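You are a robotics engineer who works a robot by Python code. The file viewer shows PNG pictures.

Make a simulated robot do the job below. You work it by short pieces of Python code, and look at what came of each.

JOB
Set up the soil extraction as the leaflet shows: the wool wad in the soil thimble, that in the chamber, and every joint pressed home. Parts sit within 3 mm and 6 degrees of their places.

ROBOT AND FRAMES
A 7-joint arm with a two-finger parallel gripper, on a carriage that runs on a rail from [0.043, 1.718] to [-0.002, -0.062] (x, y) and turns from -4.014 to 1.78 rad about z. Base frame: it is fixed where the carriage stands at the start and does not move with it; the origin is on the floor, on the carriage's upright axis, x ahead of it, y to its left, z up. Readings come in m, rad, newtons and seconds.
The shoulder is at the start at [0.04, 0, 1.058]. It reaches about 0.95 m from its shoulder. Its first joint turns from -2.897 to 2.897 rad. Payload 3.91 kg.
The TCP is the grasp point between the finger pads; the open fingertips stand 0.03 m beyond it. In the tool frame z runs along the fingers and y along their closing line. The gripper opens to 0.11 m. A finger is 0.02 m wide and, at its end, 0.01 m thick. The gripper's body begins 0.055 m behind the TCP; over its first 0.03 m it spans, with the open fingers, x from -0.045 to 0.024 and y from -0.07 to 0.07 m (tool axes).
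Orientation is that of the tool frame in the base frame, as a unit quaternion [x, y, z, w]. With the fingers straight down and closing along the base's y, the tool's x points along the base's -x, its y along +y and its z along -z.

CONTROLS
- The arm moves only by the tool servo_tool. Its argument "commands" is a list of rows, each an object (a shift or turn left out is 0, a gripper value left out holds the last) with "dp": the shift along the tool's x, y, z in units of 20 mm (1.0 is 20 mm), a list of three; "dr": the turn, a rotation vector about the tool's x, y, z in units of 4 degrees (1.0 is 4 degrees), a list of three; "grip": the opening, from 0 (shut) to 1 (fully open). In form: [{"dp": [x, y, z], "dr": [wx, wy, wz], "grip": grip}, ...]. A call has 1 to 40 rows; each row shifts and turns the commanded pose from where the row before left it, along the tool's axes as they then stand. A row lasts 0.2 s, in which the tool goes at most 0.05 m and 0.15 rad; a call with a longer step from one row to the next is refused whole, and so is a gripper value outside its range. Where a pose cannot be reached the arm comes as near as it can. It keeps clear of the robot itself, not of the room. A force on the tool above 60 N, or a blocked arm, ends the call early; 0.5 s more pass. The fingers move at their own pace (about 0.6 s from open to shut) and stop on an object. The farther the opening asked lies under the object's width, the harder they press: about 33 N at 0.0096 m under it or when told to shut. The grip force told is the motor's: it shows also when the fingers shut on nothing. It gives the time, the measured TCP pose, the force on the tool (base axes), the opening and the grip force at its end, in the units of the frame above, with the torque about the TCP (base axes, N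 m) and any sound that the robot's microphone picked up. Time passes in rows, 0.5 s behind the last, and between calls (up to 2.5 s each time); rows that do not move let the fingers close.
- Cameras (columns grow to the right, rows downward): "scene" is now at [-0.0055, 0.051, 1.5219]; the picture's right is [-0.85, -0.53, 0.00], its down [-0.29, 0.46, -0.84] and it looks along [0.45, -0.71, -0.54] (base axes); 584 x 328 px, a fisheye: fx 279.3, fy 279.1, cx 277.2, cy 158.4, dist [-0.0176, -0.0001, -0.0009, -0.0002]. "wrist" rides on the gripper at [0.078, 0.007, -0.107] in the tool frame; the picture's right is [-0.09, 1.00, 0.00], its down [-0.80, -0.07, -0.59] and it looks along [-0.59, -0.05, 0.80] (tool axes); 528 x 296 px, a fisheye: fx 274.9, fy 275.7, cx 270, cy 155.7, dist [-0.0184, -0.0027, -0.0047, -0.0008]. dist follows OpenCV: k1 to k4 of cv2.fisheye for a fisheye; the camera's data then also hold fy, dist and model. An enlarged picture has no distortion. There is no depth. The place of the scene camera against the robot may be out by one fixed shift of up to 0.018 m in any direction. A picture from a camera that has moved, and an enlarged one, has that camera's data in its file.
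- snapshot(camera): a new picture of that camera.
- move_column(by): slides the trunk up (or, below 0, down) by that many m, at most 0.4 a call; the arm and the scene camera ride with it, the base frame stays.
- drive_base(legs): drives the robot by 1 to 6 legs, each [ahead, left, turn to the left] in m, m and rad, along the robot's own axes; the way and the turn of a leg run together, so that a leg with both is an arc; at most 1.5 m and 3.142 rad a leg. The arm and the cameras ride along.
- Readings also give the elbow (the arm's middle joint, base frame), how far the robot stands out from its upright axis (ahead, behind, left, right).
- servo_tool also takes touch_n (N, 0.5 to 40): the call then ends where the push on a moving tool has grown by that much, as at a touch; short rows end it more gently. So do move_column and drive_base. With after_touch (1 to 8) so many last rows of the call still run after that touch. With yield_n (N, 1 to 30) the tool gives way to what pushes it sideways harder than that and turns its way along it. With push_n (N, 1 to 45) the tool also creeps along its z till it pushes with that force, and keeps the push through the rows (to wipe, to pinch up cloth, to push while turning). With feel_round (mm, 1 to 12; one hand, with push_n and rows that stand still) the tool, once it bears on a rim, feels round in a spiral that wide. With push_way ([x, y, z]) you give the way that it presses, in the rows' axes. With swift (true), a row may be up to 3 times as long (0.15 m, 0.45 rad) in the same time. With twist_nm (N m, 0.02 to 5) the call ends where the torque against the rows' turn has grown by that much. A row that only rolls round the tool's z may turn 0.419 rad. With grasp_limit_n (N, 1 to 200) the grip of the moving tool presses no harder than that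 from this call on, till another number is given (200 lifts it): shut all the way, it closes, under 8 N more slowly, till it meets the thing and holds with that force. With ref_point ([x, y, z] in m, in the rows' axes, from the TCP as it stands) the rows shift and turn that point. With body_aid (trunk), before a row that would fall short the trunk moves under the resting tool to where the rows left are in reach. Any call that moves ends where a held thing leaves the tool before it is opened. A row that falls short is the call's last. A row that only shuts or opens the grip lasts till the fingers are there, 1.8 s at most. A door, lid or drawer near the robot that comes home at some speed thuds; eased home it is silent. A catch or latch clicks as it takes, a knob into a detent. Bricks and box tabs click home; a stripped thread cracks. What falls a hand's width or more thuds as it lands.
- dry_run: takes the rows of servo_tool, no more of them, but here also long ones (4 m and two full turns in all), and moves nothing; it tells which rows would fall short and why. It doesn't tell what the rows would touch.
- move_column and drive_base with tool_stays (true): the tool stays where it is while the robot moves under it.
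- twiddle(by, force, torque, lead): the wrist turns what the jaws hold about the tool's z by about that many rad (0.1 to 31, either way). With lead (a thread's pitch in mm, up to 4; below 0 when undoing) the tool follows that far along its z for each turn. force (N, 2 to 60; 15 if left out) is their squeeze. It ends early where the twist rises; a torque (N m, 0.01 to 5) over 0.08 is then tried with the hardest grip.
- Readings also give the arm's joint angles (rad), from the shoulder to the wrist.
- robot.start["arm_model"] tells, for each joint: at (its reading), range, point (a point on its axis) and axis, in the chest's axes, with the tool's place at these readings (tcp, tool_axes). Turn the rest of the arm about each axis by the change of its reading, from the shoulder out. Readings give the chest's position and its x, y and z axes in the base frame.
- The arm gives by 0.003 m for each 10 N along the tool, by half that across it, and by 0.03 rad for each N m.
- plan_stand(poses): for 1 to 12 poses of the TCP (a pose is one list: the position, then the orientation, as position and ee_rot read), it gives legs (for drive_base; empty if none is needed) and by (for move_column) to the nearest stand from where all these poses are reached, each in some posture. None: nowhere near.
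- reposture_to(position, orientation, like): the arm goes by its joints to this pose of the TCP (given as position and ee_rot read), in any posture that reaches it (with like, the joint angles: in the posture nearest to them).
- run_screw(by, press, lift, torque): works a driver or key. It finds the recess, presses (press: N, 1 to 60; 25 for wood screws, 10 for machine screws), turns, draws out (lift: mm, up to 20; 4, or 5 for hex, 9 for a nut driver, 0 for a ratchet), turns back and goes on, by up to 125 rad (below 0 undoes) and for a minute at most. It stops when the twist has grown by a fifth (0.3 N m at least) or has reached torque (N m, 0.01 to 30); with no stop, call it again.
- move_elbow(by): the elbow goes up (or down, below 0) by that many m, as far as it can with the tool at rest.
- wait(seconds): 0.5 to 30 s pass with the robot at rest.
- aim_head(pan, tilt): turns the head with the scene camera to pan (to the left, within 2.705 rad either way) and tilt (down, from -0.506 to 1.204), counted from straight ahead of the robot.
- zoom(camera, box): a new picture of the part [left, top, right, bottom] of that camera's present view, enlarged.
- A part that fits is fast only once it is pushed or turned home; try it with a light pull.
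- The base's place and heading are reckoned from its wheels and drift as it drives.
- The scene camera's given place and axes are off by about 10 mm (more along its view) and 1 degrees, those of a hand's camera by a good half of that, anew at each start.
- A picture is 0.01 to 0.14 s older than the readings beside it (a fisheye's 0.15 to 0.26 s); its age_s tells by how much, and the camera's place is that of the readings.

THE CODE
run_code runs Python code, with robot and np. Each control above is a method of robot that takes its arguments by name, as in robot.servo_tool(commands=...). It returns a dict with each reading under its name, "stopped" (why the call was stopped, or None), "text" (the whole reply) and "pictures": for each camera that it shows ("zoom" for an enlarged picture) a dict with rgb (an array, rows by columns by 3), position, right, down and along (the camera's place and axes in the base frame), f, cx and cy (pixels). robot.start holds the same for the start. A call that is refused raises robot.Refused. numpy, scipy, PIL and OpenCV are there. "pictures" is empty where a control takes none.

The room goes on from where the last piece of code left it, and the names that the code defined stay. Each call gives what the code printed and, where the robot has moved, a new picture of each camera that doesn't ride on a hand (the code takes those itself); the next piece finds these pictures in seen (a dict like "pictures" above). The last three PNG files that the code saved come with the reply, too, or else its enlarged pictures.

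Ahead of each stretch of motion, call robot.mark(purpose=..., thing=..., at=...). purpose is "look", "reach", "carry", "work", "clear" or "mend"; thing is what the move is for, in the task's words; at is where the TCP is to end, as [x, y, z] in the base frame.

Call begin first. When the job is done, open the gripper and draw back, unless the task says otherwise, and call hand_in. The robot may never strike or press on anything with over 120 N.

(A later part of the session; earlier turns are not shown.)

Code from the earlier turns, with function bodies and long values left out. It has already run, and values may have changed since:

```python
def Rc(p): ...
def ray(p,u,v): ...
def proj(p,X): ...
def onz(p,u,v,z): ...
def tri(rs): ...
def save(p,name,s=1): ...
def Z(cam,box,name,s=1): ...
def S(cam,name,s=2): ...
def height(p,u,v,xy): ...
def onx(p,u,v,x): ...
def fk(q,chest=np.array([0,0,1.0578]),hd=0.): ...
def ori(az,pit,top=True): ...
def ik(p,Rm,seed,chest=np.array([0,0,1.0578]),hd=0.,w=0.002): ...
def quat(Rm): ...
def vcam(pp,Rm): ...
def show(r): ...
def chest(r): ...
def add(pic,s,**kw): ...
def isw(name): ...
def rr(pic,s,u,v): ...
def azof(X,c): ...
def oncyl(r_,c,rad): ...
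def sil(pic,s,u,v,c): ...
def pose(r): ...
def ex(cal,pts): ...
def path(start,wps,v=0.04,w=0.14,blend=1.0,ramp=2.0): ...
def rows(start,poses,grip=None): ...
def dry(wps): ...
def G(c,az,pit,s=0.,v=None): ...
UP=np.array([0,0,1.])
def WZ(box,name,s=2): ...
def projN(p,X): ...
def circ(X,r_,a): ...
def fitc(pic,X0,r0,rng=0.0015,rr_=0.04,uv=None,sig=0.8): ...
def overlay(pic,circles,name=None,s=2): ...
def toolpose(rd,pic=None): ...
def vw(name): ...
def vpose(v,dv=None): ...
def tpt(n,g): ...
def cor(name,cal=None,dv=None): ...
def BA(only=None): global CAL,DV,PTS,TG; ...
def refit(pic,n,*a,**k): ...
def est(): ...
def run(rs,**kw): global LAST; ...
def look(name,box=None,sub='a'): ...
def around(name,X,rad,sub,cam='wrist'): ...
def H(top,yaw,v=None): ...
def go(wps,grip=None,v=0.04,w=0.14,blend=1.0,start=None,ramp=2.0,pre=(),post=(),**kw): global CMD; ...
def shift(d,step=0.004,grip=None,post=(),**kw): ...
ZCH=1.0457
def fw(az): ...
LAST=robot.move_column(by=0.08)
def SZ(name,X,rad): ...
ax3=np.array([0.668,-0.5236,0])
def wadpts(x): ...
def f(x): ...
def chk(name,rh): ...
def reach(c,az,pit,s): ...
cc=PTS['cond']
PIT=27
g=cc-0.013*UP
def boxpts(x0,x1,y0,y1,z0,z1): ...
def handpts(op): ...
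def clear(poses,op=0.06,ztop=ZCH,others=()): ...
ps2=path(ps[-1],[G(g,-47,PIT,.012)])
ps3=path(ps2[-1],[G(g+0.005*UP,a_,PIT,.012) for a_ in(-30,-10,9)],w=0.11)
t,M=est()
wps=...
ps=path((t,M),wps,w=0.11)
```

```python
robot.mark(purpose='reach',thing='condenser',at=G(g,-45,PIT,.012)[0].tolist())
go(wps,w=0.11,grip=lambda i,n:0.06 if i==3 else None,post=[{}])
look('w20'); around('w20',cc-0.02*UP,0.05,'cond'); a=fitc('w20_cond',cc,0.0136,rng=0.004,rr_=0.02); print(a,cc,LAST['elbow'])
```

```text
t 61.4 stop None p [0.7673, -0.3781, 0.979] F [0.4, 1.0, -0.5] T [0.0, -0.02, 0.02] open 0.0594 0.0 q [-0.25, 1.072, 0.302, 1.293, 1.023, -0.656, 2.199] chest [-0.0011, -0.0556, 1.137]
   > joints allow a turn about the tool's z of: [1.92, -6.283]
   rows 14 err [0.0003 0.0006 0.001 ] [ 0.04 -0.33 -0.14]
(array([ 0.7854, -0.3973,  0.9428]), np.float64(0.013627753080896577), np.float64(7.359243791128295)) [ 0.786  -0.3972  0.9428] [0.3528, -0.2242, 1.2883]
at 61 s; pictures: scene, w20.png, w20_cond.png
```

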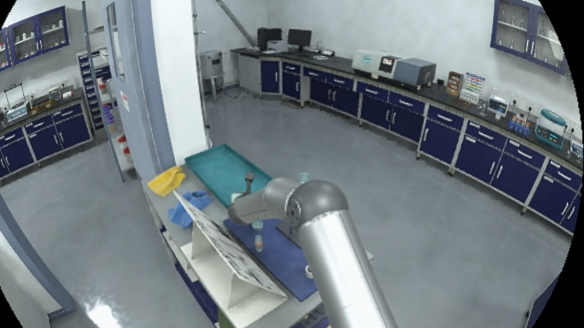

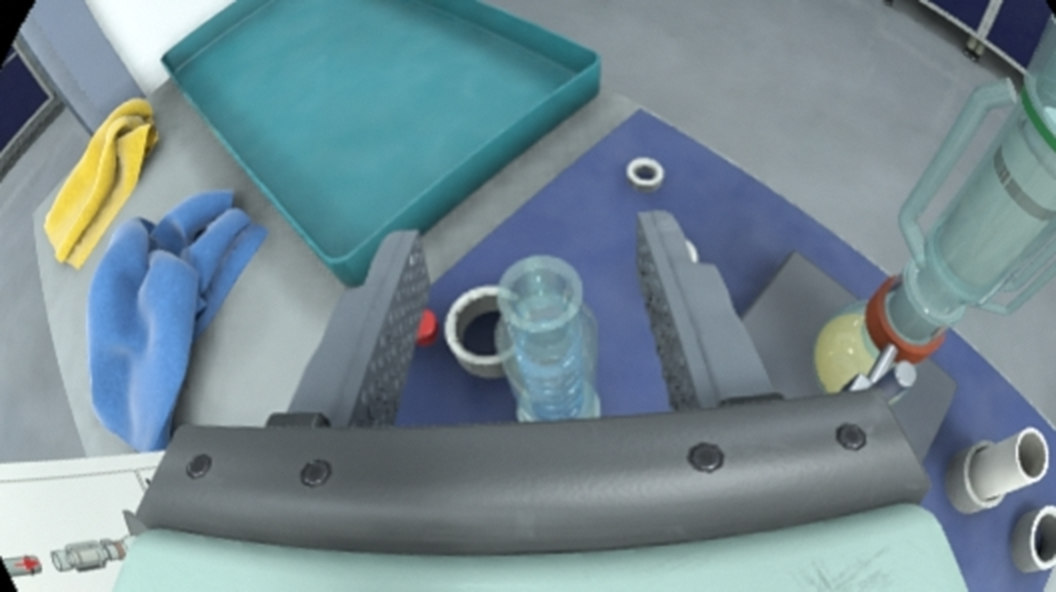

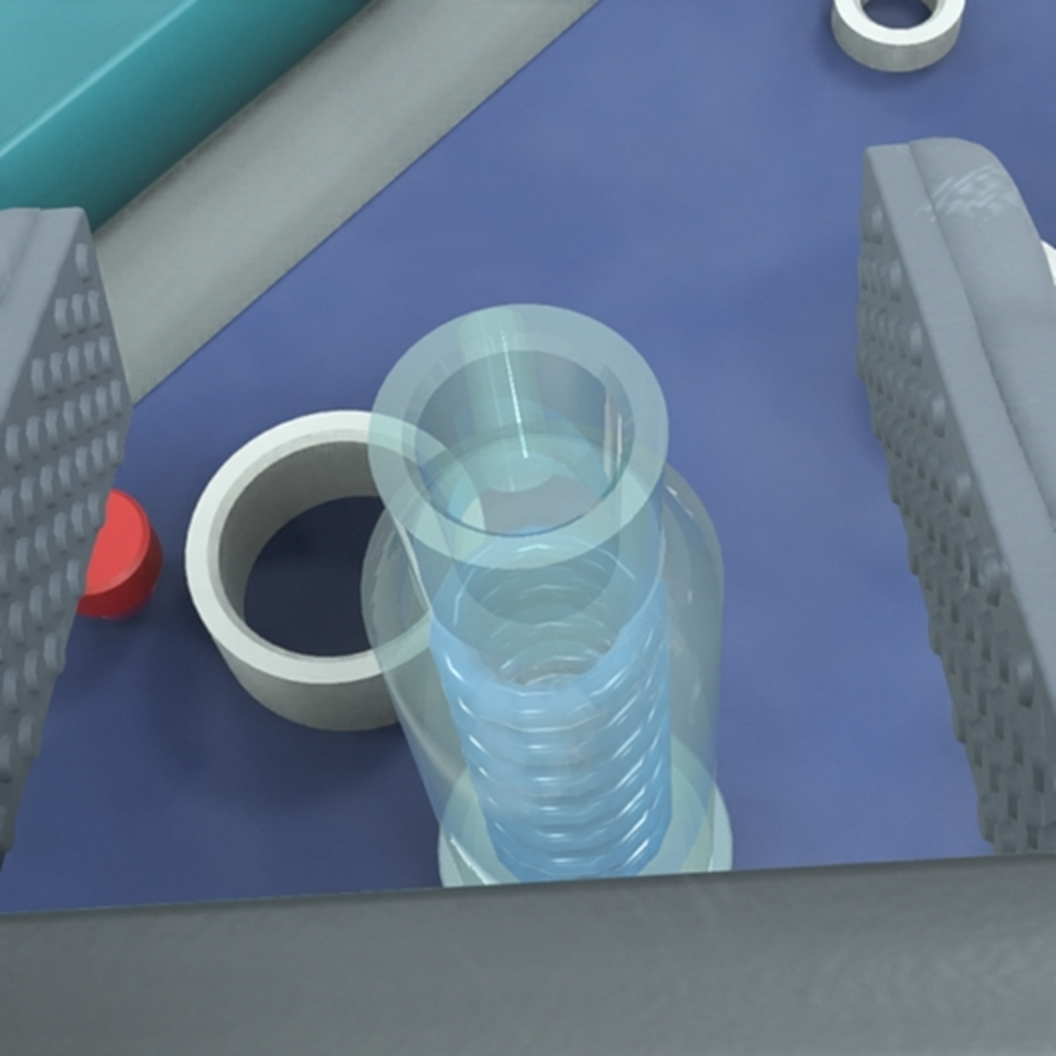

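```python
c1=(a[0]+cc)/2; g=c1-0.008*UP
go([G(g,-45,PIT,.013)],v=0.018,start=vpose('w20'),post=[{},{'grip':0.0}],grasp_limit_n=30)
look('w21'); around('w21',c1-0.02*UP,0.055,'cond'); a=fitc('w21_cond',c1,0.0136,rng=0.003,rr_=0.02); print(a)
t,M=vpose('w21'); HELD=(M.T@(a[0]-t),M.T); print(HELD[0])
overlay('w21_cond',[a[:2],(a[0]-0.033*UP,0.0189),(a[0]-0.125*UP,0.0218)],'ov');
```

```text
t 63.3 stop None p [0.7776, -0.3895, 0.9418] F [-0.3, -0.2, 0.6] T [0.06, -0.02, 0.02] open 0.0259 33.3 q [-0.251, 1.166, 0.297, 1.204, 0.998, -0.641, 2.203] chest [-0.001, -0.0555, 1.137]
   > mean force: [0.04, 0.09, 0.17]
   > joints allow a turn about the tool's z of: [1.92, -6.283]
   rows 7 err [0.0004 0.0001 0.0005] [ 0.37  0.07 -0.04]
(array([ 0.7859, -0.3971,  0.9428]), np.float64(0.013629666664039641), np.float64(7.354999731149995))
[ 0.0071 -0.0001  0.0091]
at 63 s; pictures: scene, w21.png, w21_cond.png, ov.png
```

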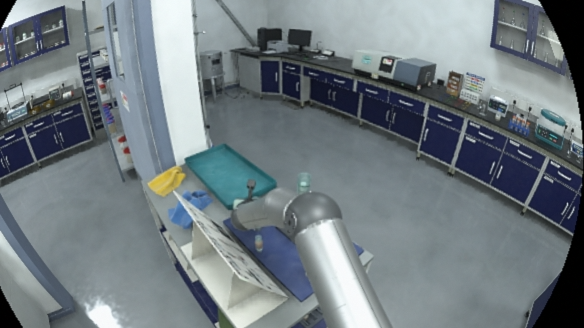

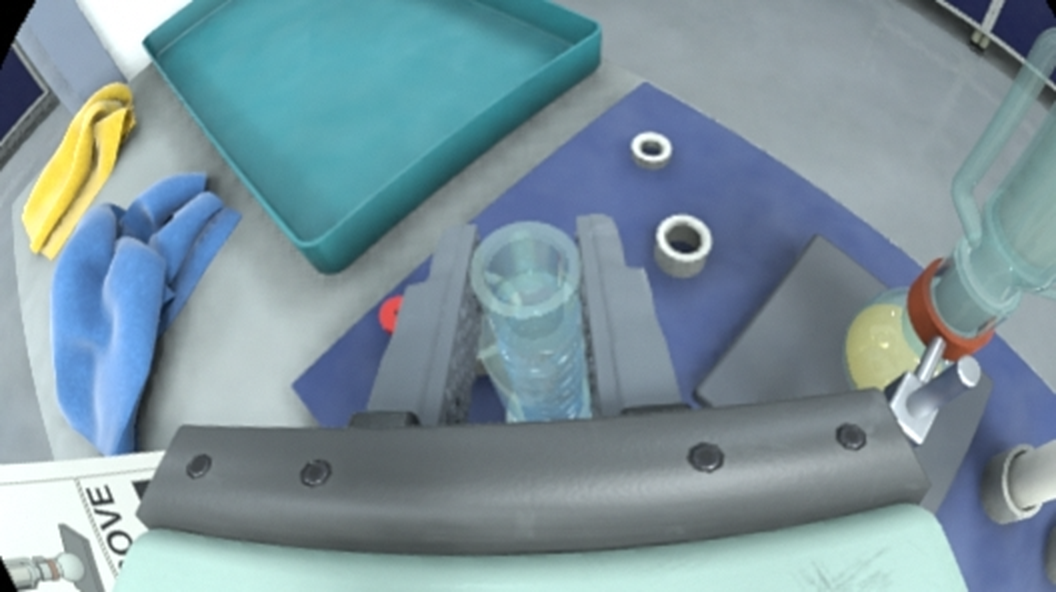

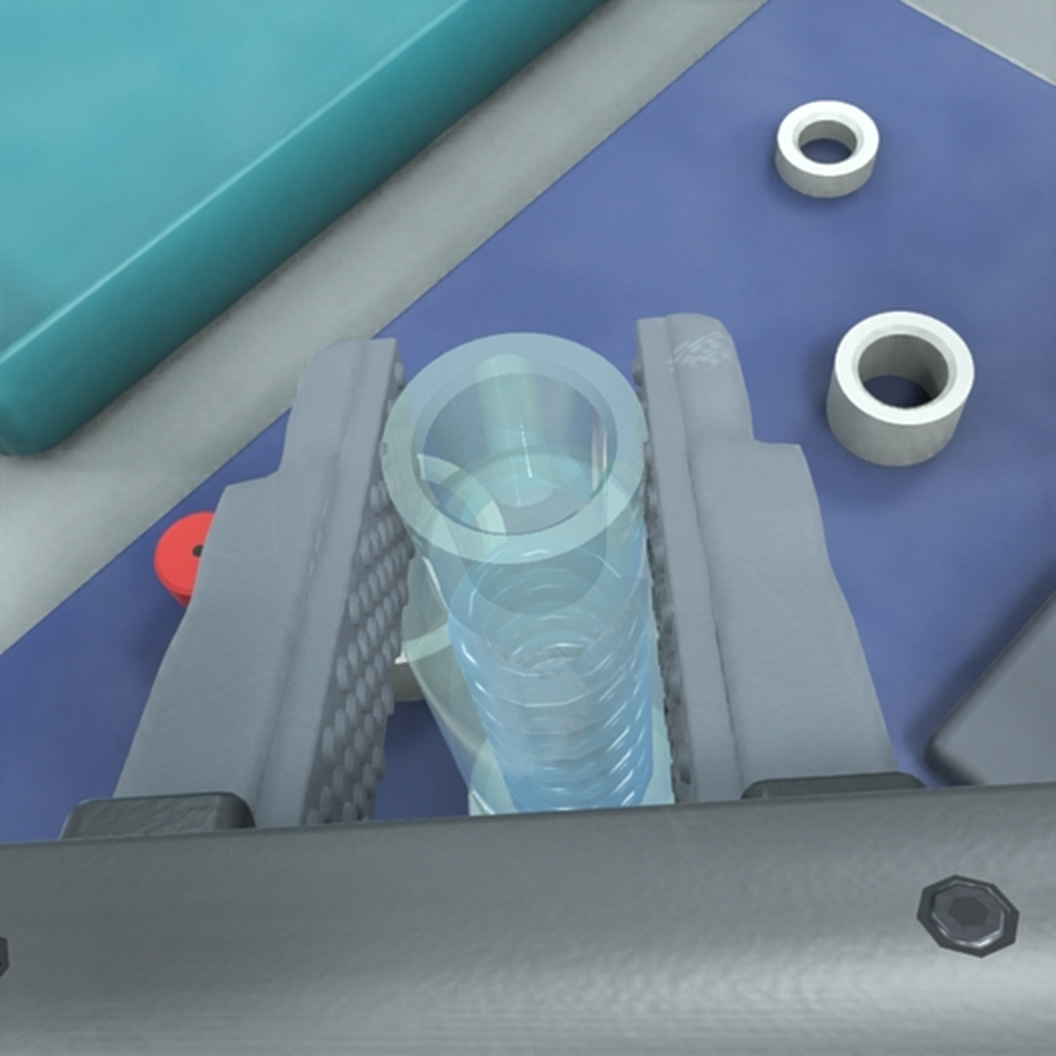

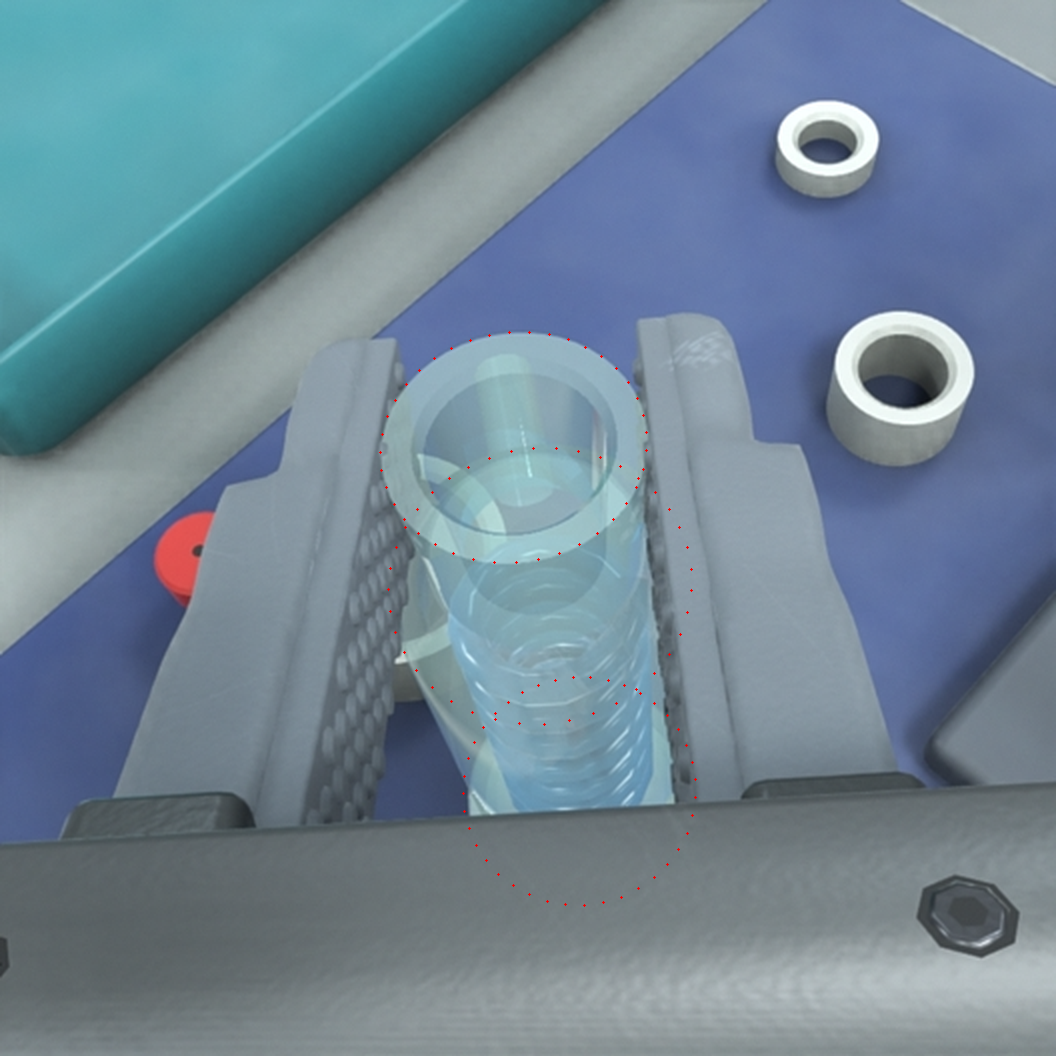

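```python
c1=a[0]; c2=np.array([0.778,-0.388,c1[2]])
wps=[H(c1+0.008*UP,1,0.008)]+[H(c1+(c2-c1)*k/3+0.008*UP,55*k/3) for k in (1,2,3)]+[H(c2+0.004*UP,55,0.006)]
ps=path(est(),wps,w=0.1); clear(ps,op=0.026,others=(('dry',0.014),))
print(robot.dry_run(commands=rows(est(),ps))['text'])
```

```text
[-0.25  1.16  0.3   1.21  0.99 -0.63  2.2 ] 0.0 stack 0.102 rod 0.073 leaf 0.060 dry 0.065
[-0.24  1.15  0.3   1.23  0.95 -0.61  2.22] 0.0 stack 0.100 rod 0.072 leaf 0.066 dry 0.068
[-0.2   1.13  0.32  1.26  0.84 -0.57  2.27] 0.0 stack 0.095 rod 0.067 leaf 0.075 dry 0.070
[-0.15  1.13  0.36  1.3   0.68 -0.52  2.32] 0.0 stack 0.090 rod 0.060 leaf 0.087 dry 0.070
[-0.08  1.13  0.42  1.32  0.52 -0.47  2.35] 0.0 stack 0.086 rod 0.054 leaf 0.099 dry 0.070
[-0.01  1.14  0.5   1.33  0.37 -0.42  2.37] 0.0 stack 0.081 rod 0.049 leaf 0.106 dry 0.069
[ 0.06  1.17  0.58  1.33  0.23 -0.36  2.37] 0.0 stack 0.076 rod 0.045 leaf 0.113 dry 0.069
[ 0.14  1.2   0.67  1.32  0.1  -0.29  2.36] 0.0 stack 0.070 rod 0.042 leaf 0.116 dry 0.070
[ 0.21  1.25  0.77  1.3  -0.02 -0.21  2.32] 0.0 stack 0.063 rod 0.040 leaf 0.120 dry 0.071
[ 0.27  1.31  0.87  1.27 -0.12 -0.11  2.26] 0.0 stack 0.054 rod 0.039 leaf 0.125 dry 0.072
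[ 0.31  1.37  0.97  1.23 -0.19  0.01  2.19] 0.0 stack 0.045 rod 0.039 leaf 0.130 dry 0.075
[ 0.34  1.42  1.05  1.18 -0.23  0.11  2.12] 0.0 stack 0.037 rod 0.038 leaf 0.134 dry 0.077
[ 0.35  1.45  1.07  1.16 -0.24  0.16  2.09] 0.0 stack 0.034 rod 0.034 leaf 0.135 dry 0.076
[ 0.35  1.45  1.08  1.16 -0.25  0.17  2.08] 0.0 stack 0.033 rod 0.033 leaf 0.134 dry 0.075
every row is in reach
at 63 s; pictures: scene
```

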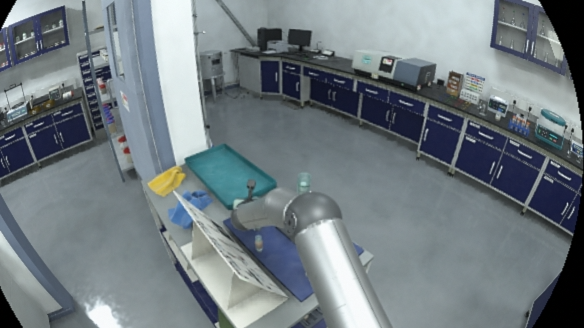

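```python
robot.mark(purpose='work',thing='condenser',at=H(c2,55)[0].tolist())
go(wps,w=0.1)
shift([0,0,-0.007],step=0.0015,touch_n=2)
look('w22'); t,M=vpose('w22'); top=t+M@HELD[0]; around('w22',top-0.02*UP,0.055,'cond'); a=fitc('w22_cond',top,0.0136,rng=0.002,rr_=0.02); print(a)
SZ('s22',top-0.07*UP,0.11)
```

```text
t 66.6 stop None p [0.766, -0.3894, 0.945] F [-0.4, 0.0, -0.8] T [-0.02, 0.04, -0.01] open 0.0259 33.4 q [0.353, 1.459, 1.094, 1.161, -0.344, 0.168, 2.159] chest [-0.001, -0.0555, 1.137]
   > joints allow a turn about the tool's z of: [1.92, -5.76]
   rows 14 err [-0.0009  0.0005 -0.0006] [-0.46  0.18  0.1 ]
t 68.0 stop stopped in row 5: the force on the tool changed by as much as was asked; the commanded pose now lies on the row's line, as far along as the tool got p [0.7658, -0.3898, 0.9409] F [0.5, -0.2, 0.0] T [0.02, -0.01, -0.02] open 0.0259 32.6 q [0.353, 1.466, 1.096, 1.157, -0.342, 0.166, 2.154] chest [-0.001, -0.0555, 1.137]
   > joints allow a turn about the tool's z of: [1.92, -5.76]
   > stopped in row 5: the force on the tool changed by as much as was asked; the commanded pose now lies on the row's line, as far along as the tool got
   moved [-0.     -0.0006 -0.0033] [ 0.12 -0.04 -0.06]
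   top [ 0.7771 -0.3881  0.9429] ax [0.0024 0.0059 1.    ]
(array([ 0.7774, -0.3884,  0.9432]), np.float64(0.013619985205215113), np.float64(7.812862623991749))
at 68 s; pictures: scene, w22.png, w22_cond.png, s22_a.png
```

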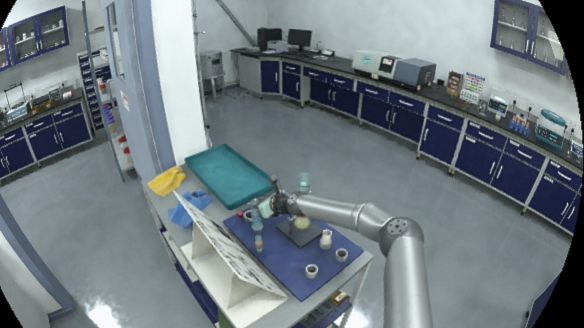

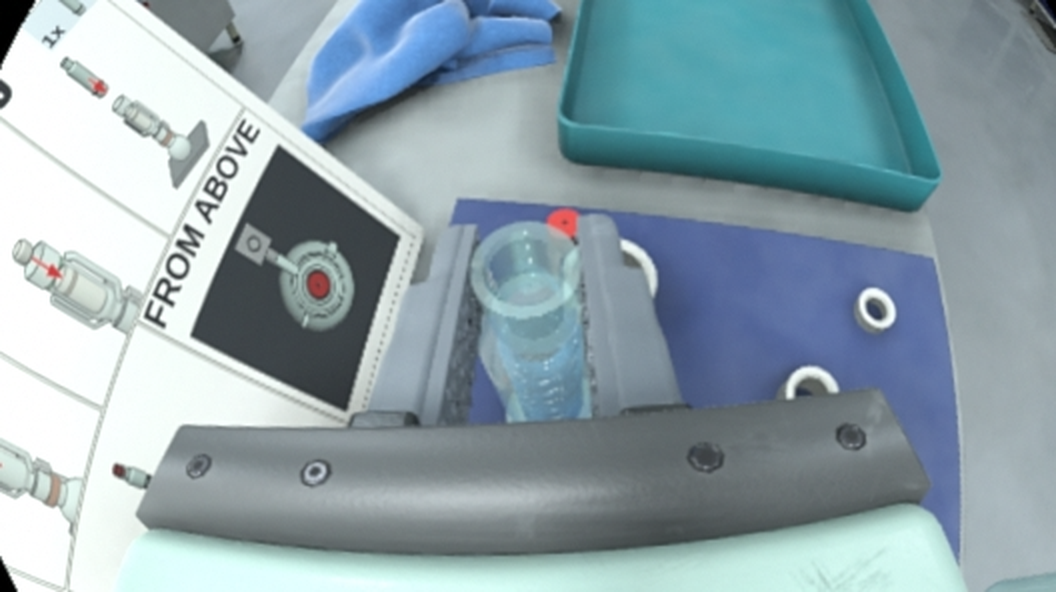

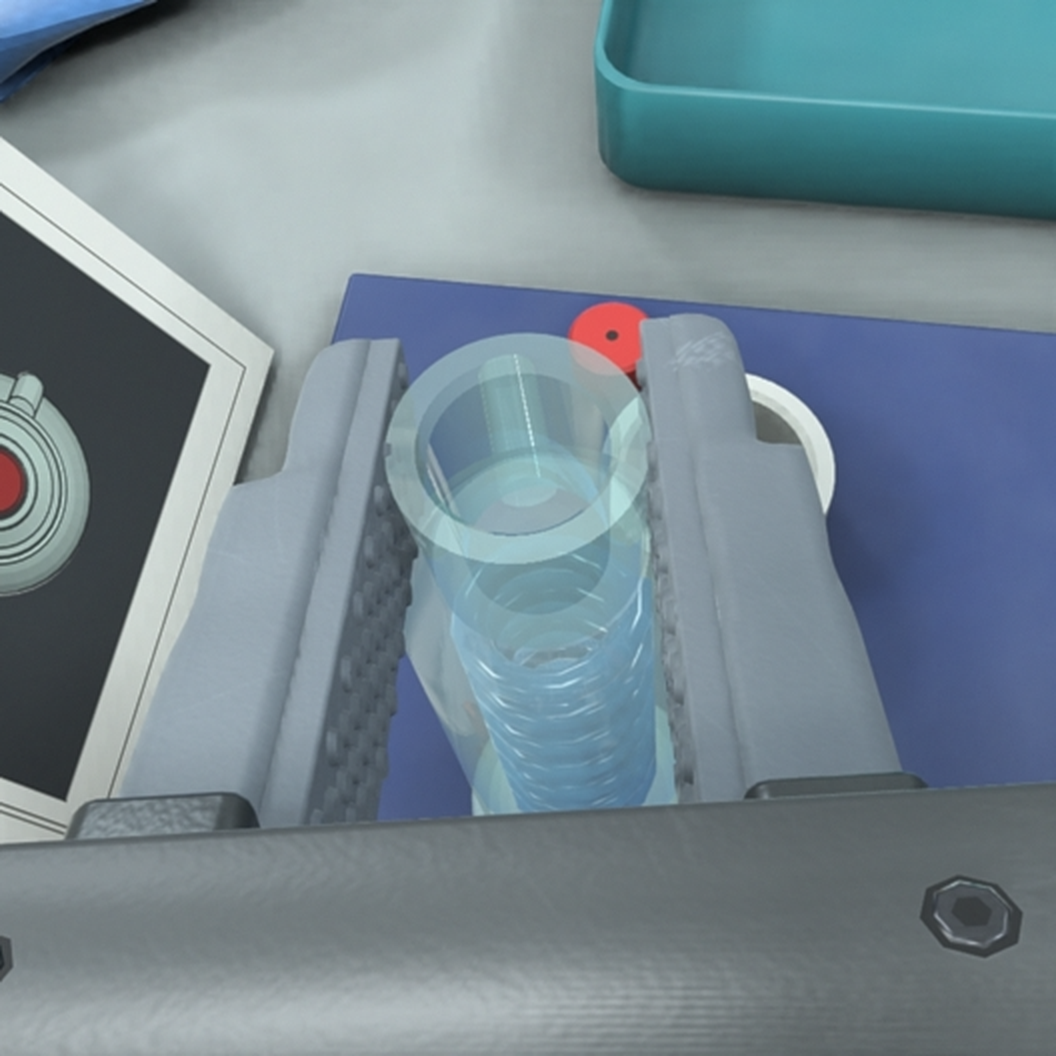

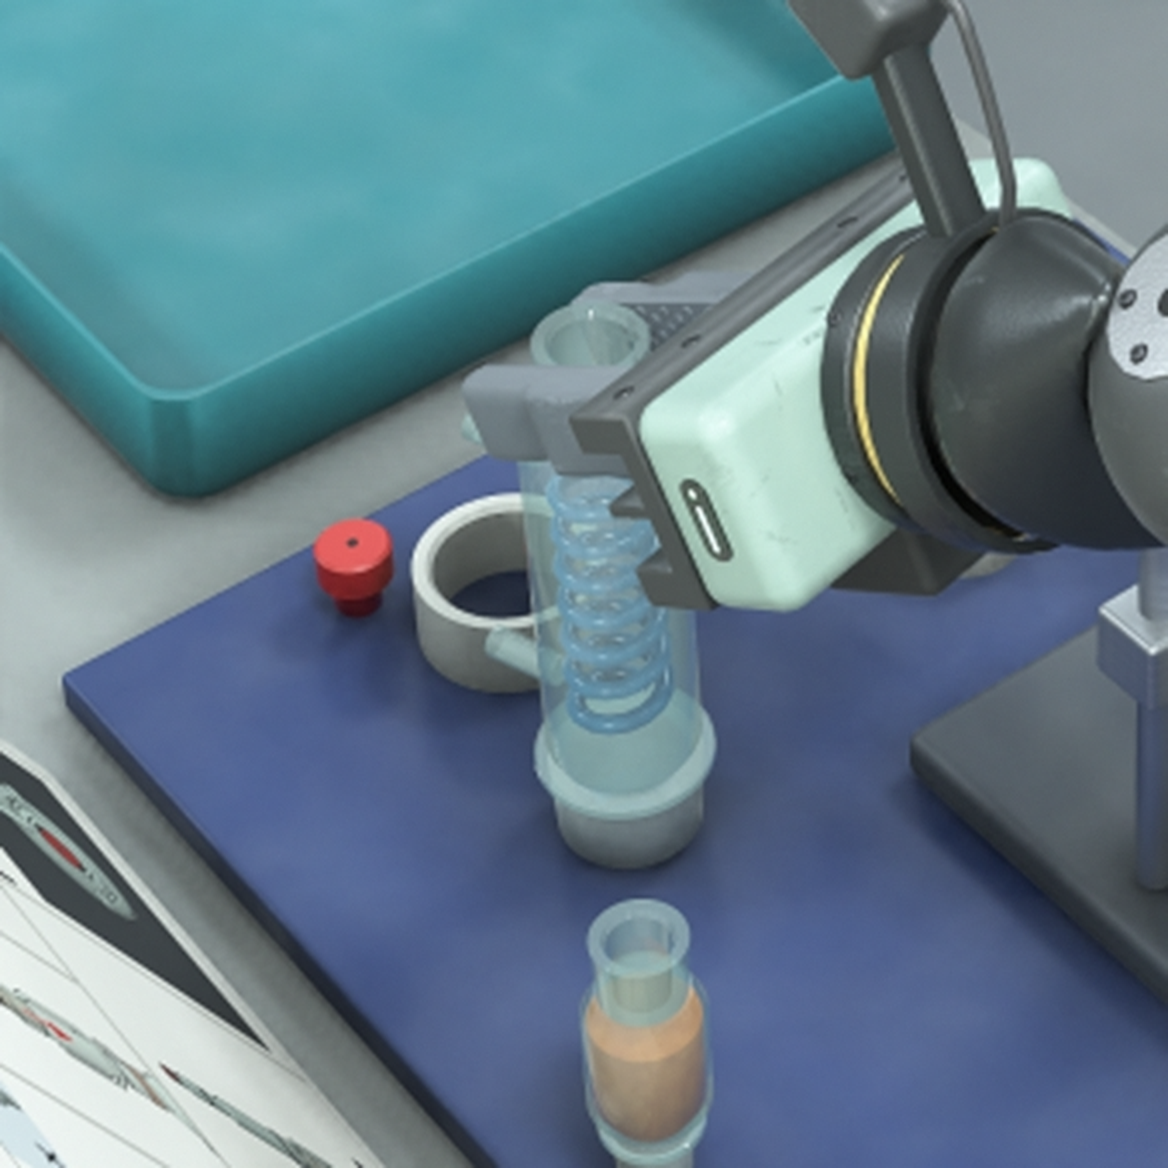

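```python
c2=a[0].copy(); c2[2]=0.9428
print(azof(onz(cor('w22_cond'),505/2,372/2,0.9017),c2), azof(onz(cor('w21_cond'),503/2,372/2,0.9017),c1), 'stopper',onz(cor('w22_cond'),612/2,335/2,0.811))
g=c2-0.008*UP
robot.mark(purpose='reach',thing='condenser',at=G(g,-46,PIT,.013)[0].tolist())
HELD=None
go([G(g+0.002*UP,-9,PIT,.013),G(g+0.002*UP,-28,PIT,.013),G(g,-46,PIT,.013)],w=0.11,pre=[{'grip':0.064/0.11}],post=[{}])
look('w23'); around('w23',c2-0.02*UP,0.06,'cond'); a=fitc('w23_cond',c2,0.0136,rng=0.003,rr_=0.02); t,M=vpose('w23'); print(a,M.T@(a[0]-t))
```

```text
(np.float64(16.890650429096905), np.float64(0.03715217963985144), np.float64(0.9017)) (np.float64(-38.155253082467055), np.float64(0.03704168678619279), np.float64(0.9017)) stopper [ 0.8845 -0.3823  0.811 ]
t 71.0 stop None p [0.7703, -0.379, 0.9412] F [-0.5, -0.1, 0.2] T [-0.03, 0.0, 0.0] open 0.0641 0.1 q [-0.243, 1.152, 0.326, 1.251, 0.976, -0.693, 2.224] chest [-0.0009, -0.0554, 1.1367]
   > joints allow a turn about the tool's z of: [1.745, -6.283]
   rows 13 err [0.0011 0.0007 0.0003] [ 0.01 -0.11  0.15]
(array([ 0.7759, -0.3909,  0.9428]), np.float64(0.013585276697351725), np.float64(7.307624963416429)) [0.0069 0.0037 0.0096]
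at 71 s; pictures: scene, w23.png, w23_cond.png
```

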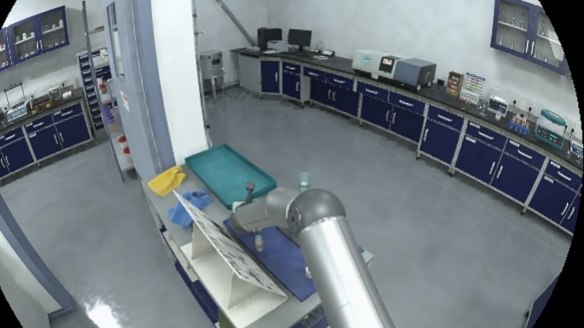

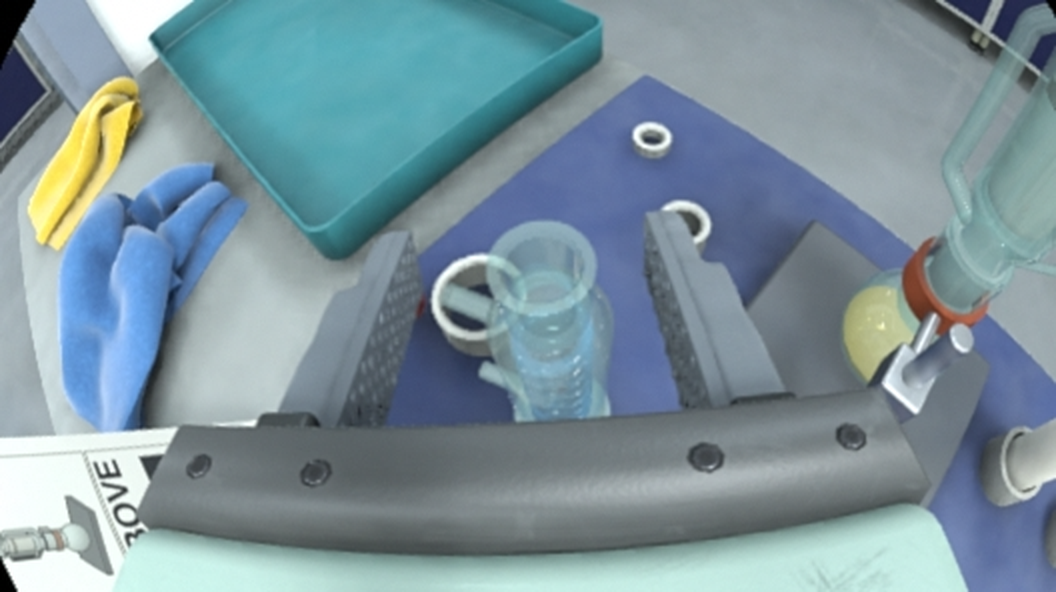

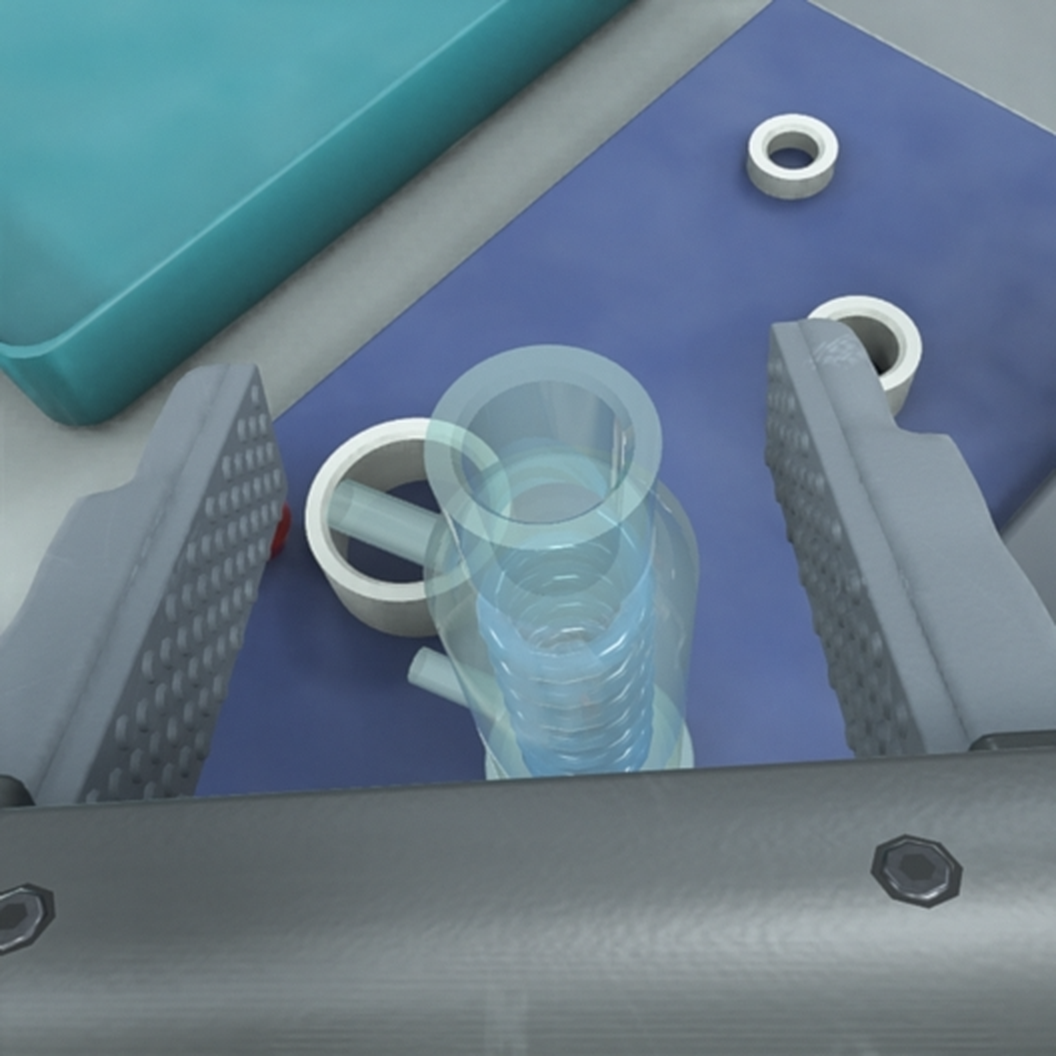

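```python
print(azof(onz(cor('w23_cond'),338/2,502/2,0.9017),a[0]),azof(onz(cor('w23_cond'),417/2,665/2,0.8322),a[0]))
look('w23b'); around('w23b',c2-0.02*UP,0.06,'cond'); a=fitc('w23b_cond',c2,0.0136,rng=0.003,rr_=0.02); t,M=vpose('w23b'); off=M.T@(a[0]-t); print(a,off)
run([{'dp':[0,0.9*off[1]/0.02,0]},{'grip':0.0}],grasp_limit_n=30)
look('w24'); around('w24',c2-0.02*UP,0.055,'cond'); a=fitc('w24_cond',a[0],0.0136,rng=0.003,rr_=0.02); t,M=vpose('w24'); HELD=(M.T@(a[0]-t),M.T); print(a,HELD[0])
overlay('w24_cond',[a[:2],(a[0]-0.033*UP,0.0189),(a[0]-0.125*UP,0.0218)],'ov');
```

```text
(np.float64(16.815454812889385), np.float64(0.037518644981156375), np.float64(0.9017)) (np.float64(16.759683463326397), np.float64(0.03680470175874933), np.float64(0.8322))
(array([ 0.7759, -0.3909,  0.9428]), np.float64(0.013584896765498808), np.float64(7.713849557212021)) [0.0069 0.0037 0.0096]
t 71.6 stop None p [0.7689, -0.3819, 0.9404] F [0.5, 0.7, 0.2] T [-0.01, 0.01, 0.0] open 0.026 33.3 q [-0.239, 1.15, 0.326, 1.257, 0.969, -0.693, 2.231] chest [-0.001, -0.0555, 1.1367]
   > joints allow a turn about the tool's z of: [1.745, -6.283]
(array([ 0.7779, -0.3903,  0.9428]), np.float64(0.013650248483197078), np.float64(7.394400564656944)) [ 0.0072 -0.0002  0.0099]
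at 72 s; pictures: scene, w24.png, w24_cond.png, ov.png
```

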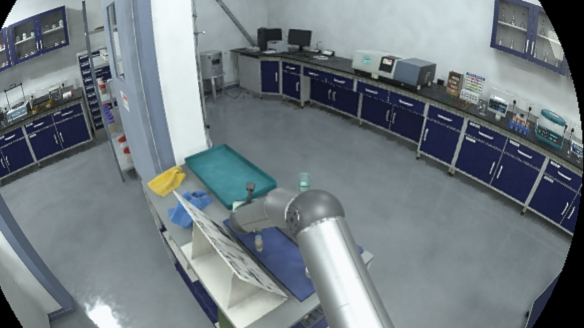

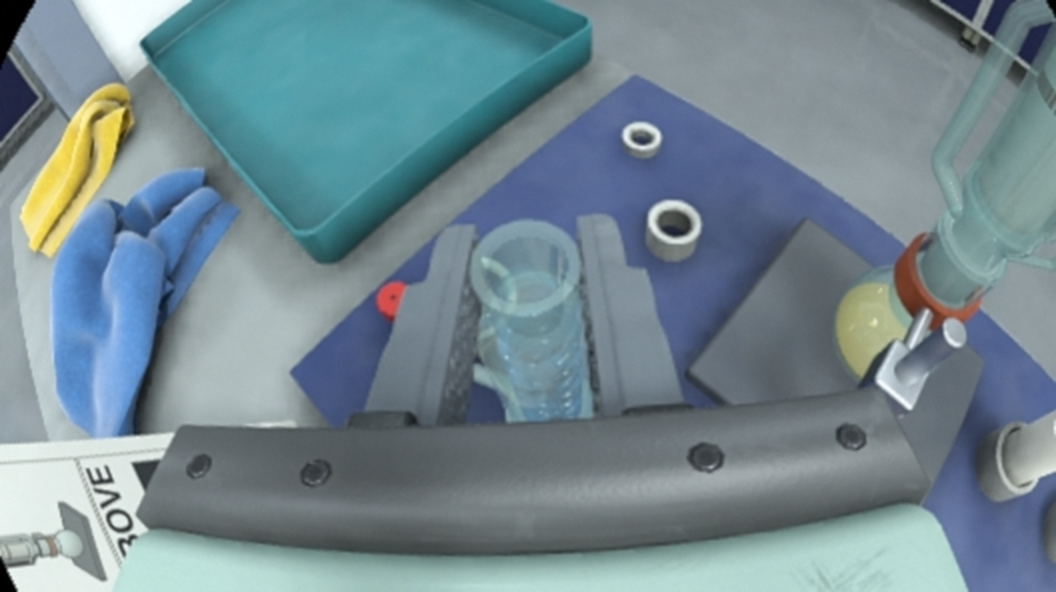

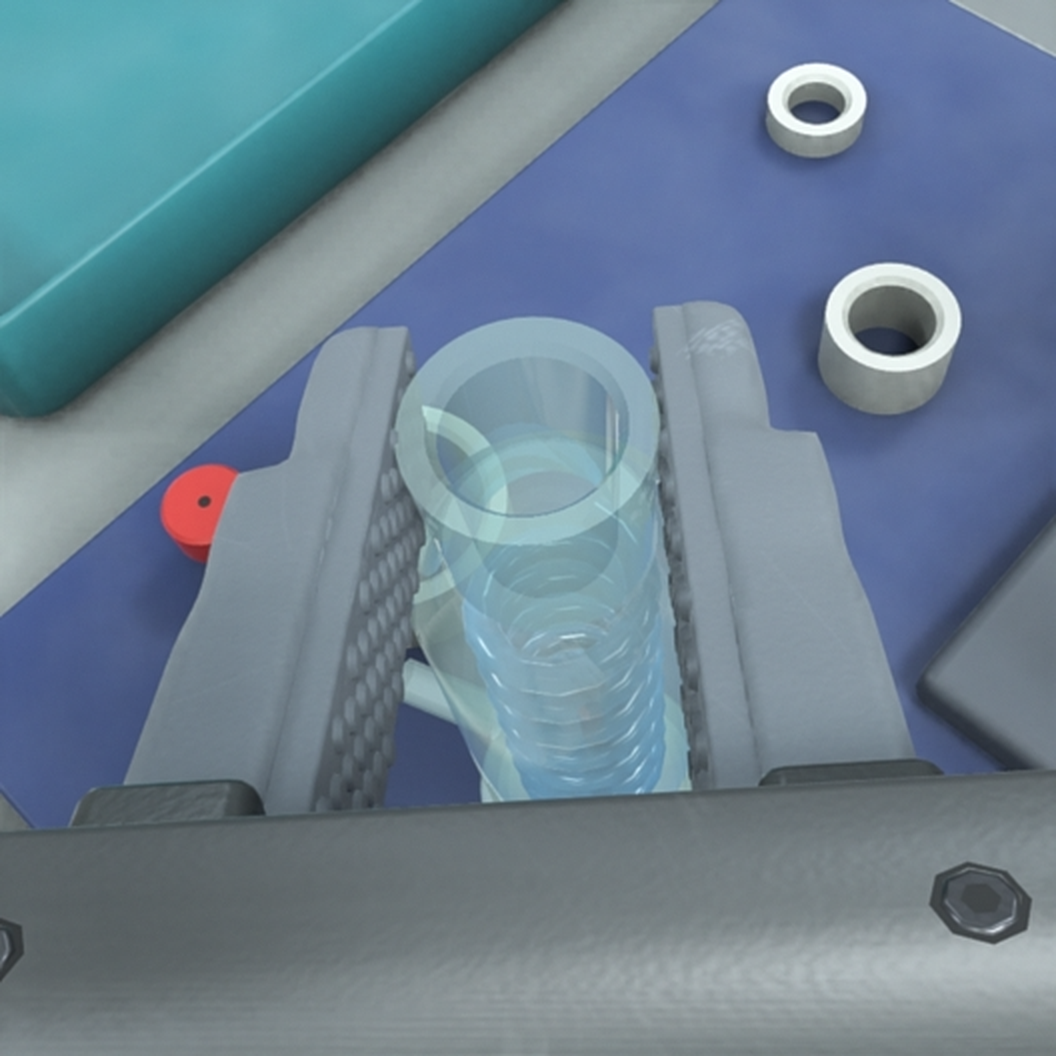

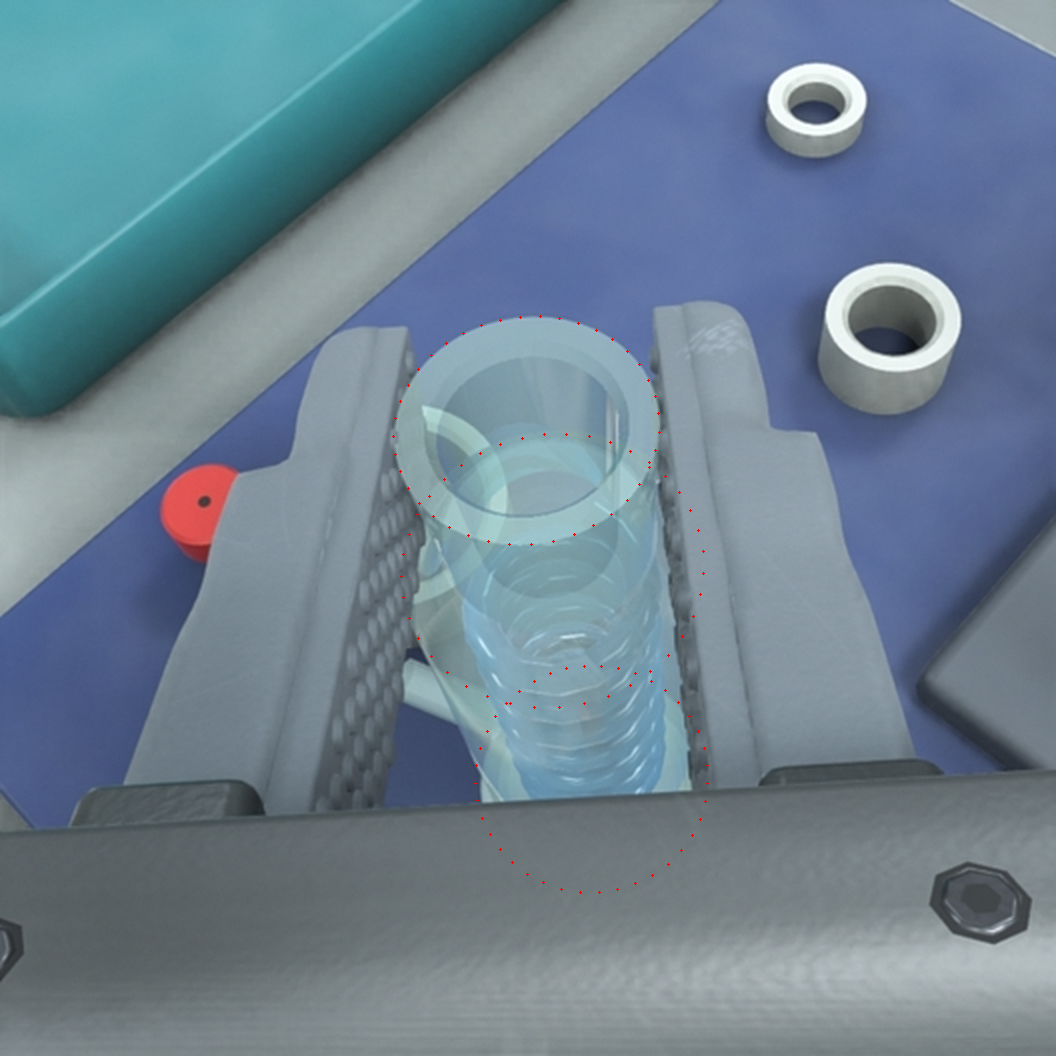

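```python
ax3=np.array([0.6674,-0.5237,0]); LD=0.154; c2=a[0]
wps=[H(c2+0.04*UP,2,0.025),H([0.75,-0.42,1.12],30),H([0.715,-0.465,ZCH+LD+0.025],55),H(ax3+UP*(ZCH+LD+0.022),72,0.025),H(ax3+UP*(ZCH+LD+0.008),72,0.01)]
ps=path(est(),wps,w=0.12); clear(ps,op=0.026)
for p_,M_ in ps:
    b=p_+M_@HELD[0]-LD*UP; print(round(np.linalg.norm(b[:2]-ax3[:2]),3),round(b[2]-ZCH,3),end=' | ')
print(robot.dry_run(commands=rows(est(),ps+[H(ax3+UP*(ZCH+LD-0.035),72)]))['text'])
```

```text
[-0.24  1.14  0.33  1.26  0.97 -0.69  2.22] 0.0 stack 0.107 rod 0.080 leaf 0.053
[-0.22  1.1   0.33  1.29  0.98 -0.66  2.21] 0.0 stack 0.106 rod 0.086 leaf 0.065
[-0.19  1.03  0.34  1.34  0.93 -0.6   2.2 ] 0.0 stack 0.097 rod 0.096 leaf 0.090
[-0.12  0.96  0.37  1.4   0.82 -0.49  2.21] 0.0 stack 0.086 rod 0.114 leaf 0.126
[-0.02  0.9   0.44  1.43  0.69 -0.37  2.22] 0.0 stack 0.075 rod 0.138 leaf 0.166
[ 0.09  0.86  0.53  1.44  0.58 -0.24  2.2 ] 0.0 stack 0.074 rod 0.162 leaf 0.199
[ 0.2   0.84  0.63  1.42  0.5  -0.09  2.15] 0.0 stack 0.089 rod 0.188 leaf 0.230
[0.3  0.84 0.72 1.37 0.46 0.08 2.08] 0.0 stack 0.109 rod 0.215 leaf 0.261
[0.36 0.85 0.77 1.29 0.43 0.27 2.02] 0.0 stack 0.128 rod 0.241 leaf 0.292
[0.4  0.88 0.8  1.18 0.41 0.47 1.97] 0.0 stack 0.148 rod 0.265 leaf 0.324
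[0.42 0.92 0.82 1.06 0.39 0.65 1.92] 0.0 stack 0.156 rod 0.275 leaf 0.348
[0.43 0.98 0.84 0.94 0.37 0.82 1.86] 0.0 stack 0.154 rod 0.274 leaf 0.364
[0.42 1.04 0.84 0.8  0.35 1.   1.82] 0.0 stack 0.152 rod 0.272 leaf 0.379
[0.41 1.09 0.84 0.7  0.34 1.1  1.8 ] 0.0 stack 0.147 rod 0.268 leaf 0.384
[0.41 1.1  0.84 0.69 0.33 1.11 1.78] 0.0 stack 0.140 rod 0.261 leaf 0.383
[0.41 1.1  0.84 0.7  0.33 1.11 1.78] 0.0 stack 0.137 rod 0.259 leaf 0.382
0.173 -0.251 | 0.173 -0.232 | 0.169 -0.204 | 0.16 -0.171 | 0.15 -0.138 | 0.14 -0.105 | 0.128 -0.073 | 0.113 -0.044 | 0.098 -0.016 | 0.082 0.01 | 0.062 0.023 | 0.038 0.023 | 0.015 0.022 | 0.002 0.017 | 0.0 0.01 | 0.0 0.008 | every row is in reach
at 72 s; pictures: scene
```

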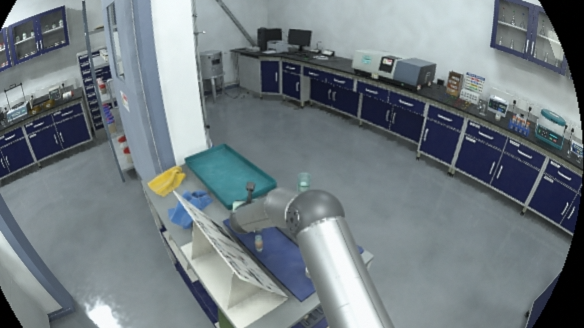

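```python
robot.mark(purpose='carry',thing='condenser',at=H(ax3+UP*(ZCH+LD-0.024),72)[0].tolist())
go(wps,w=0.12,post=[{}])
look('w25'); t,M=vpose('w25'); top=t+M@HELD[0]; ax=M@HELD[1]@UP; print(top,ax,top-LD*ax)
around('w25',top-0.05*UP,0.06,'cond'); print(fitc('w25_cond',top,0.0136,rr_=0.01))
cs=[(top,0.0136),(top-0.125*ax,0.0218),(ax3+ZCH*UP,0.0236)]
overlay('w25_cond',cs,'ov1')
SZ('s25',ax3+1.08*UP,0.08); overlay('s25_a',cs+[(top-LD*ax,0.0165)],'ov2');
```

```text
t 75.2 stop None p [0.6559, -0.53, 1.206] F [-0.2, 0.5, -1.1] T [-0.01, 0.01, 0.01] open 0.026 33.3 q [0.44, 1.115, 0.918, 0.719, 0.25, 1.084, 1.808] chest [-0.0009, -0.0556, 1.1368]
   > joints allow a turn about the tool's z of: [1.222, -5.061]
   rows 17 err [-0.0012 -0.0007  0.0004] [-0.29  0.13 -0.37]
[ 0.6667 -0.5242  1.2083] [0.0032 0.0049 1.    ] [ 0.6662 -0.525   1.0543]
(array([ 0.6668, -0.5242,  1.2083]), np.float64(0.01362807742300311), np.float64(6.79694827955866))
at 75 s; pictures: scene, ov1.png, s25_a.png, ov2.png
```

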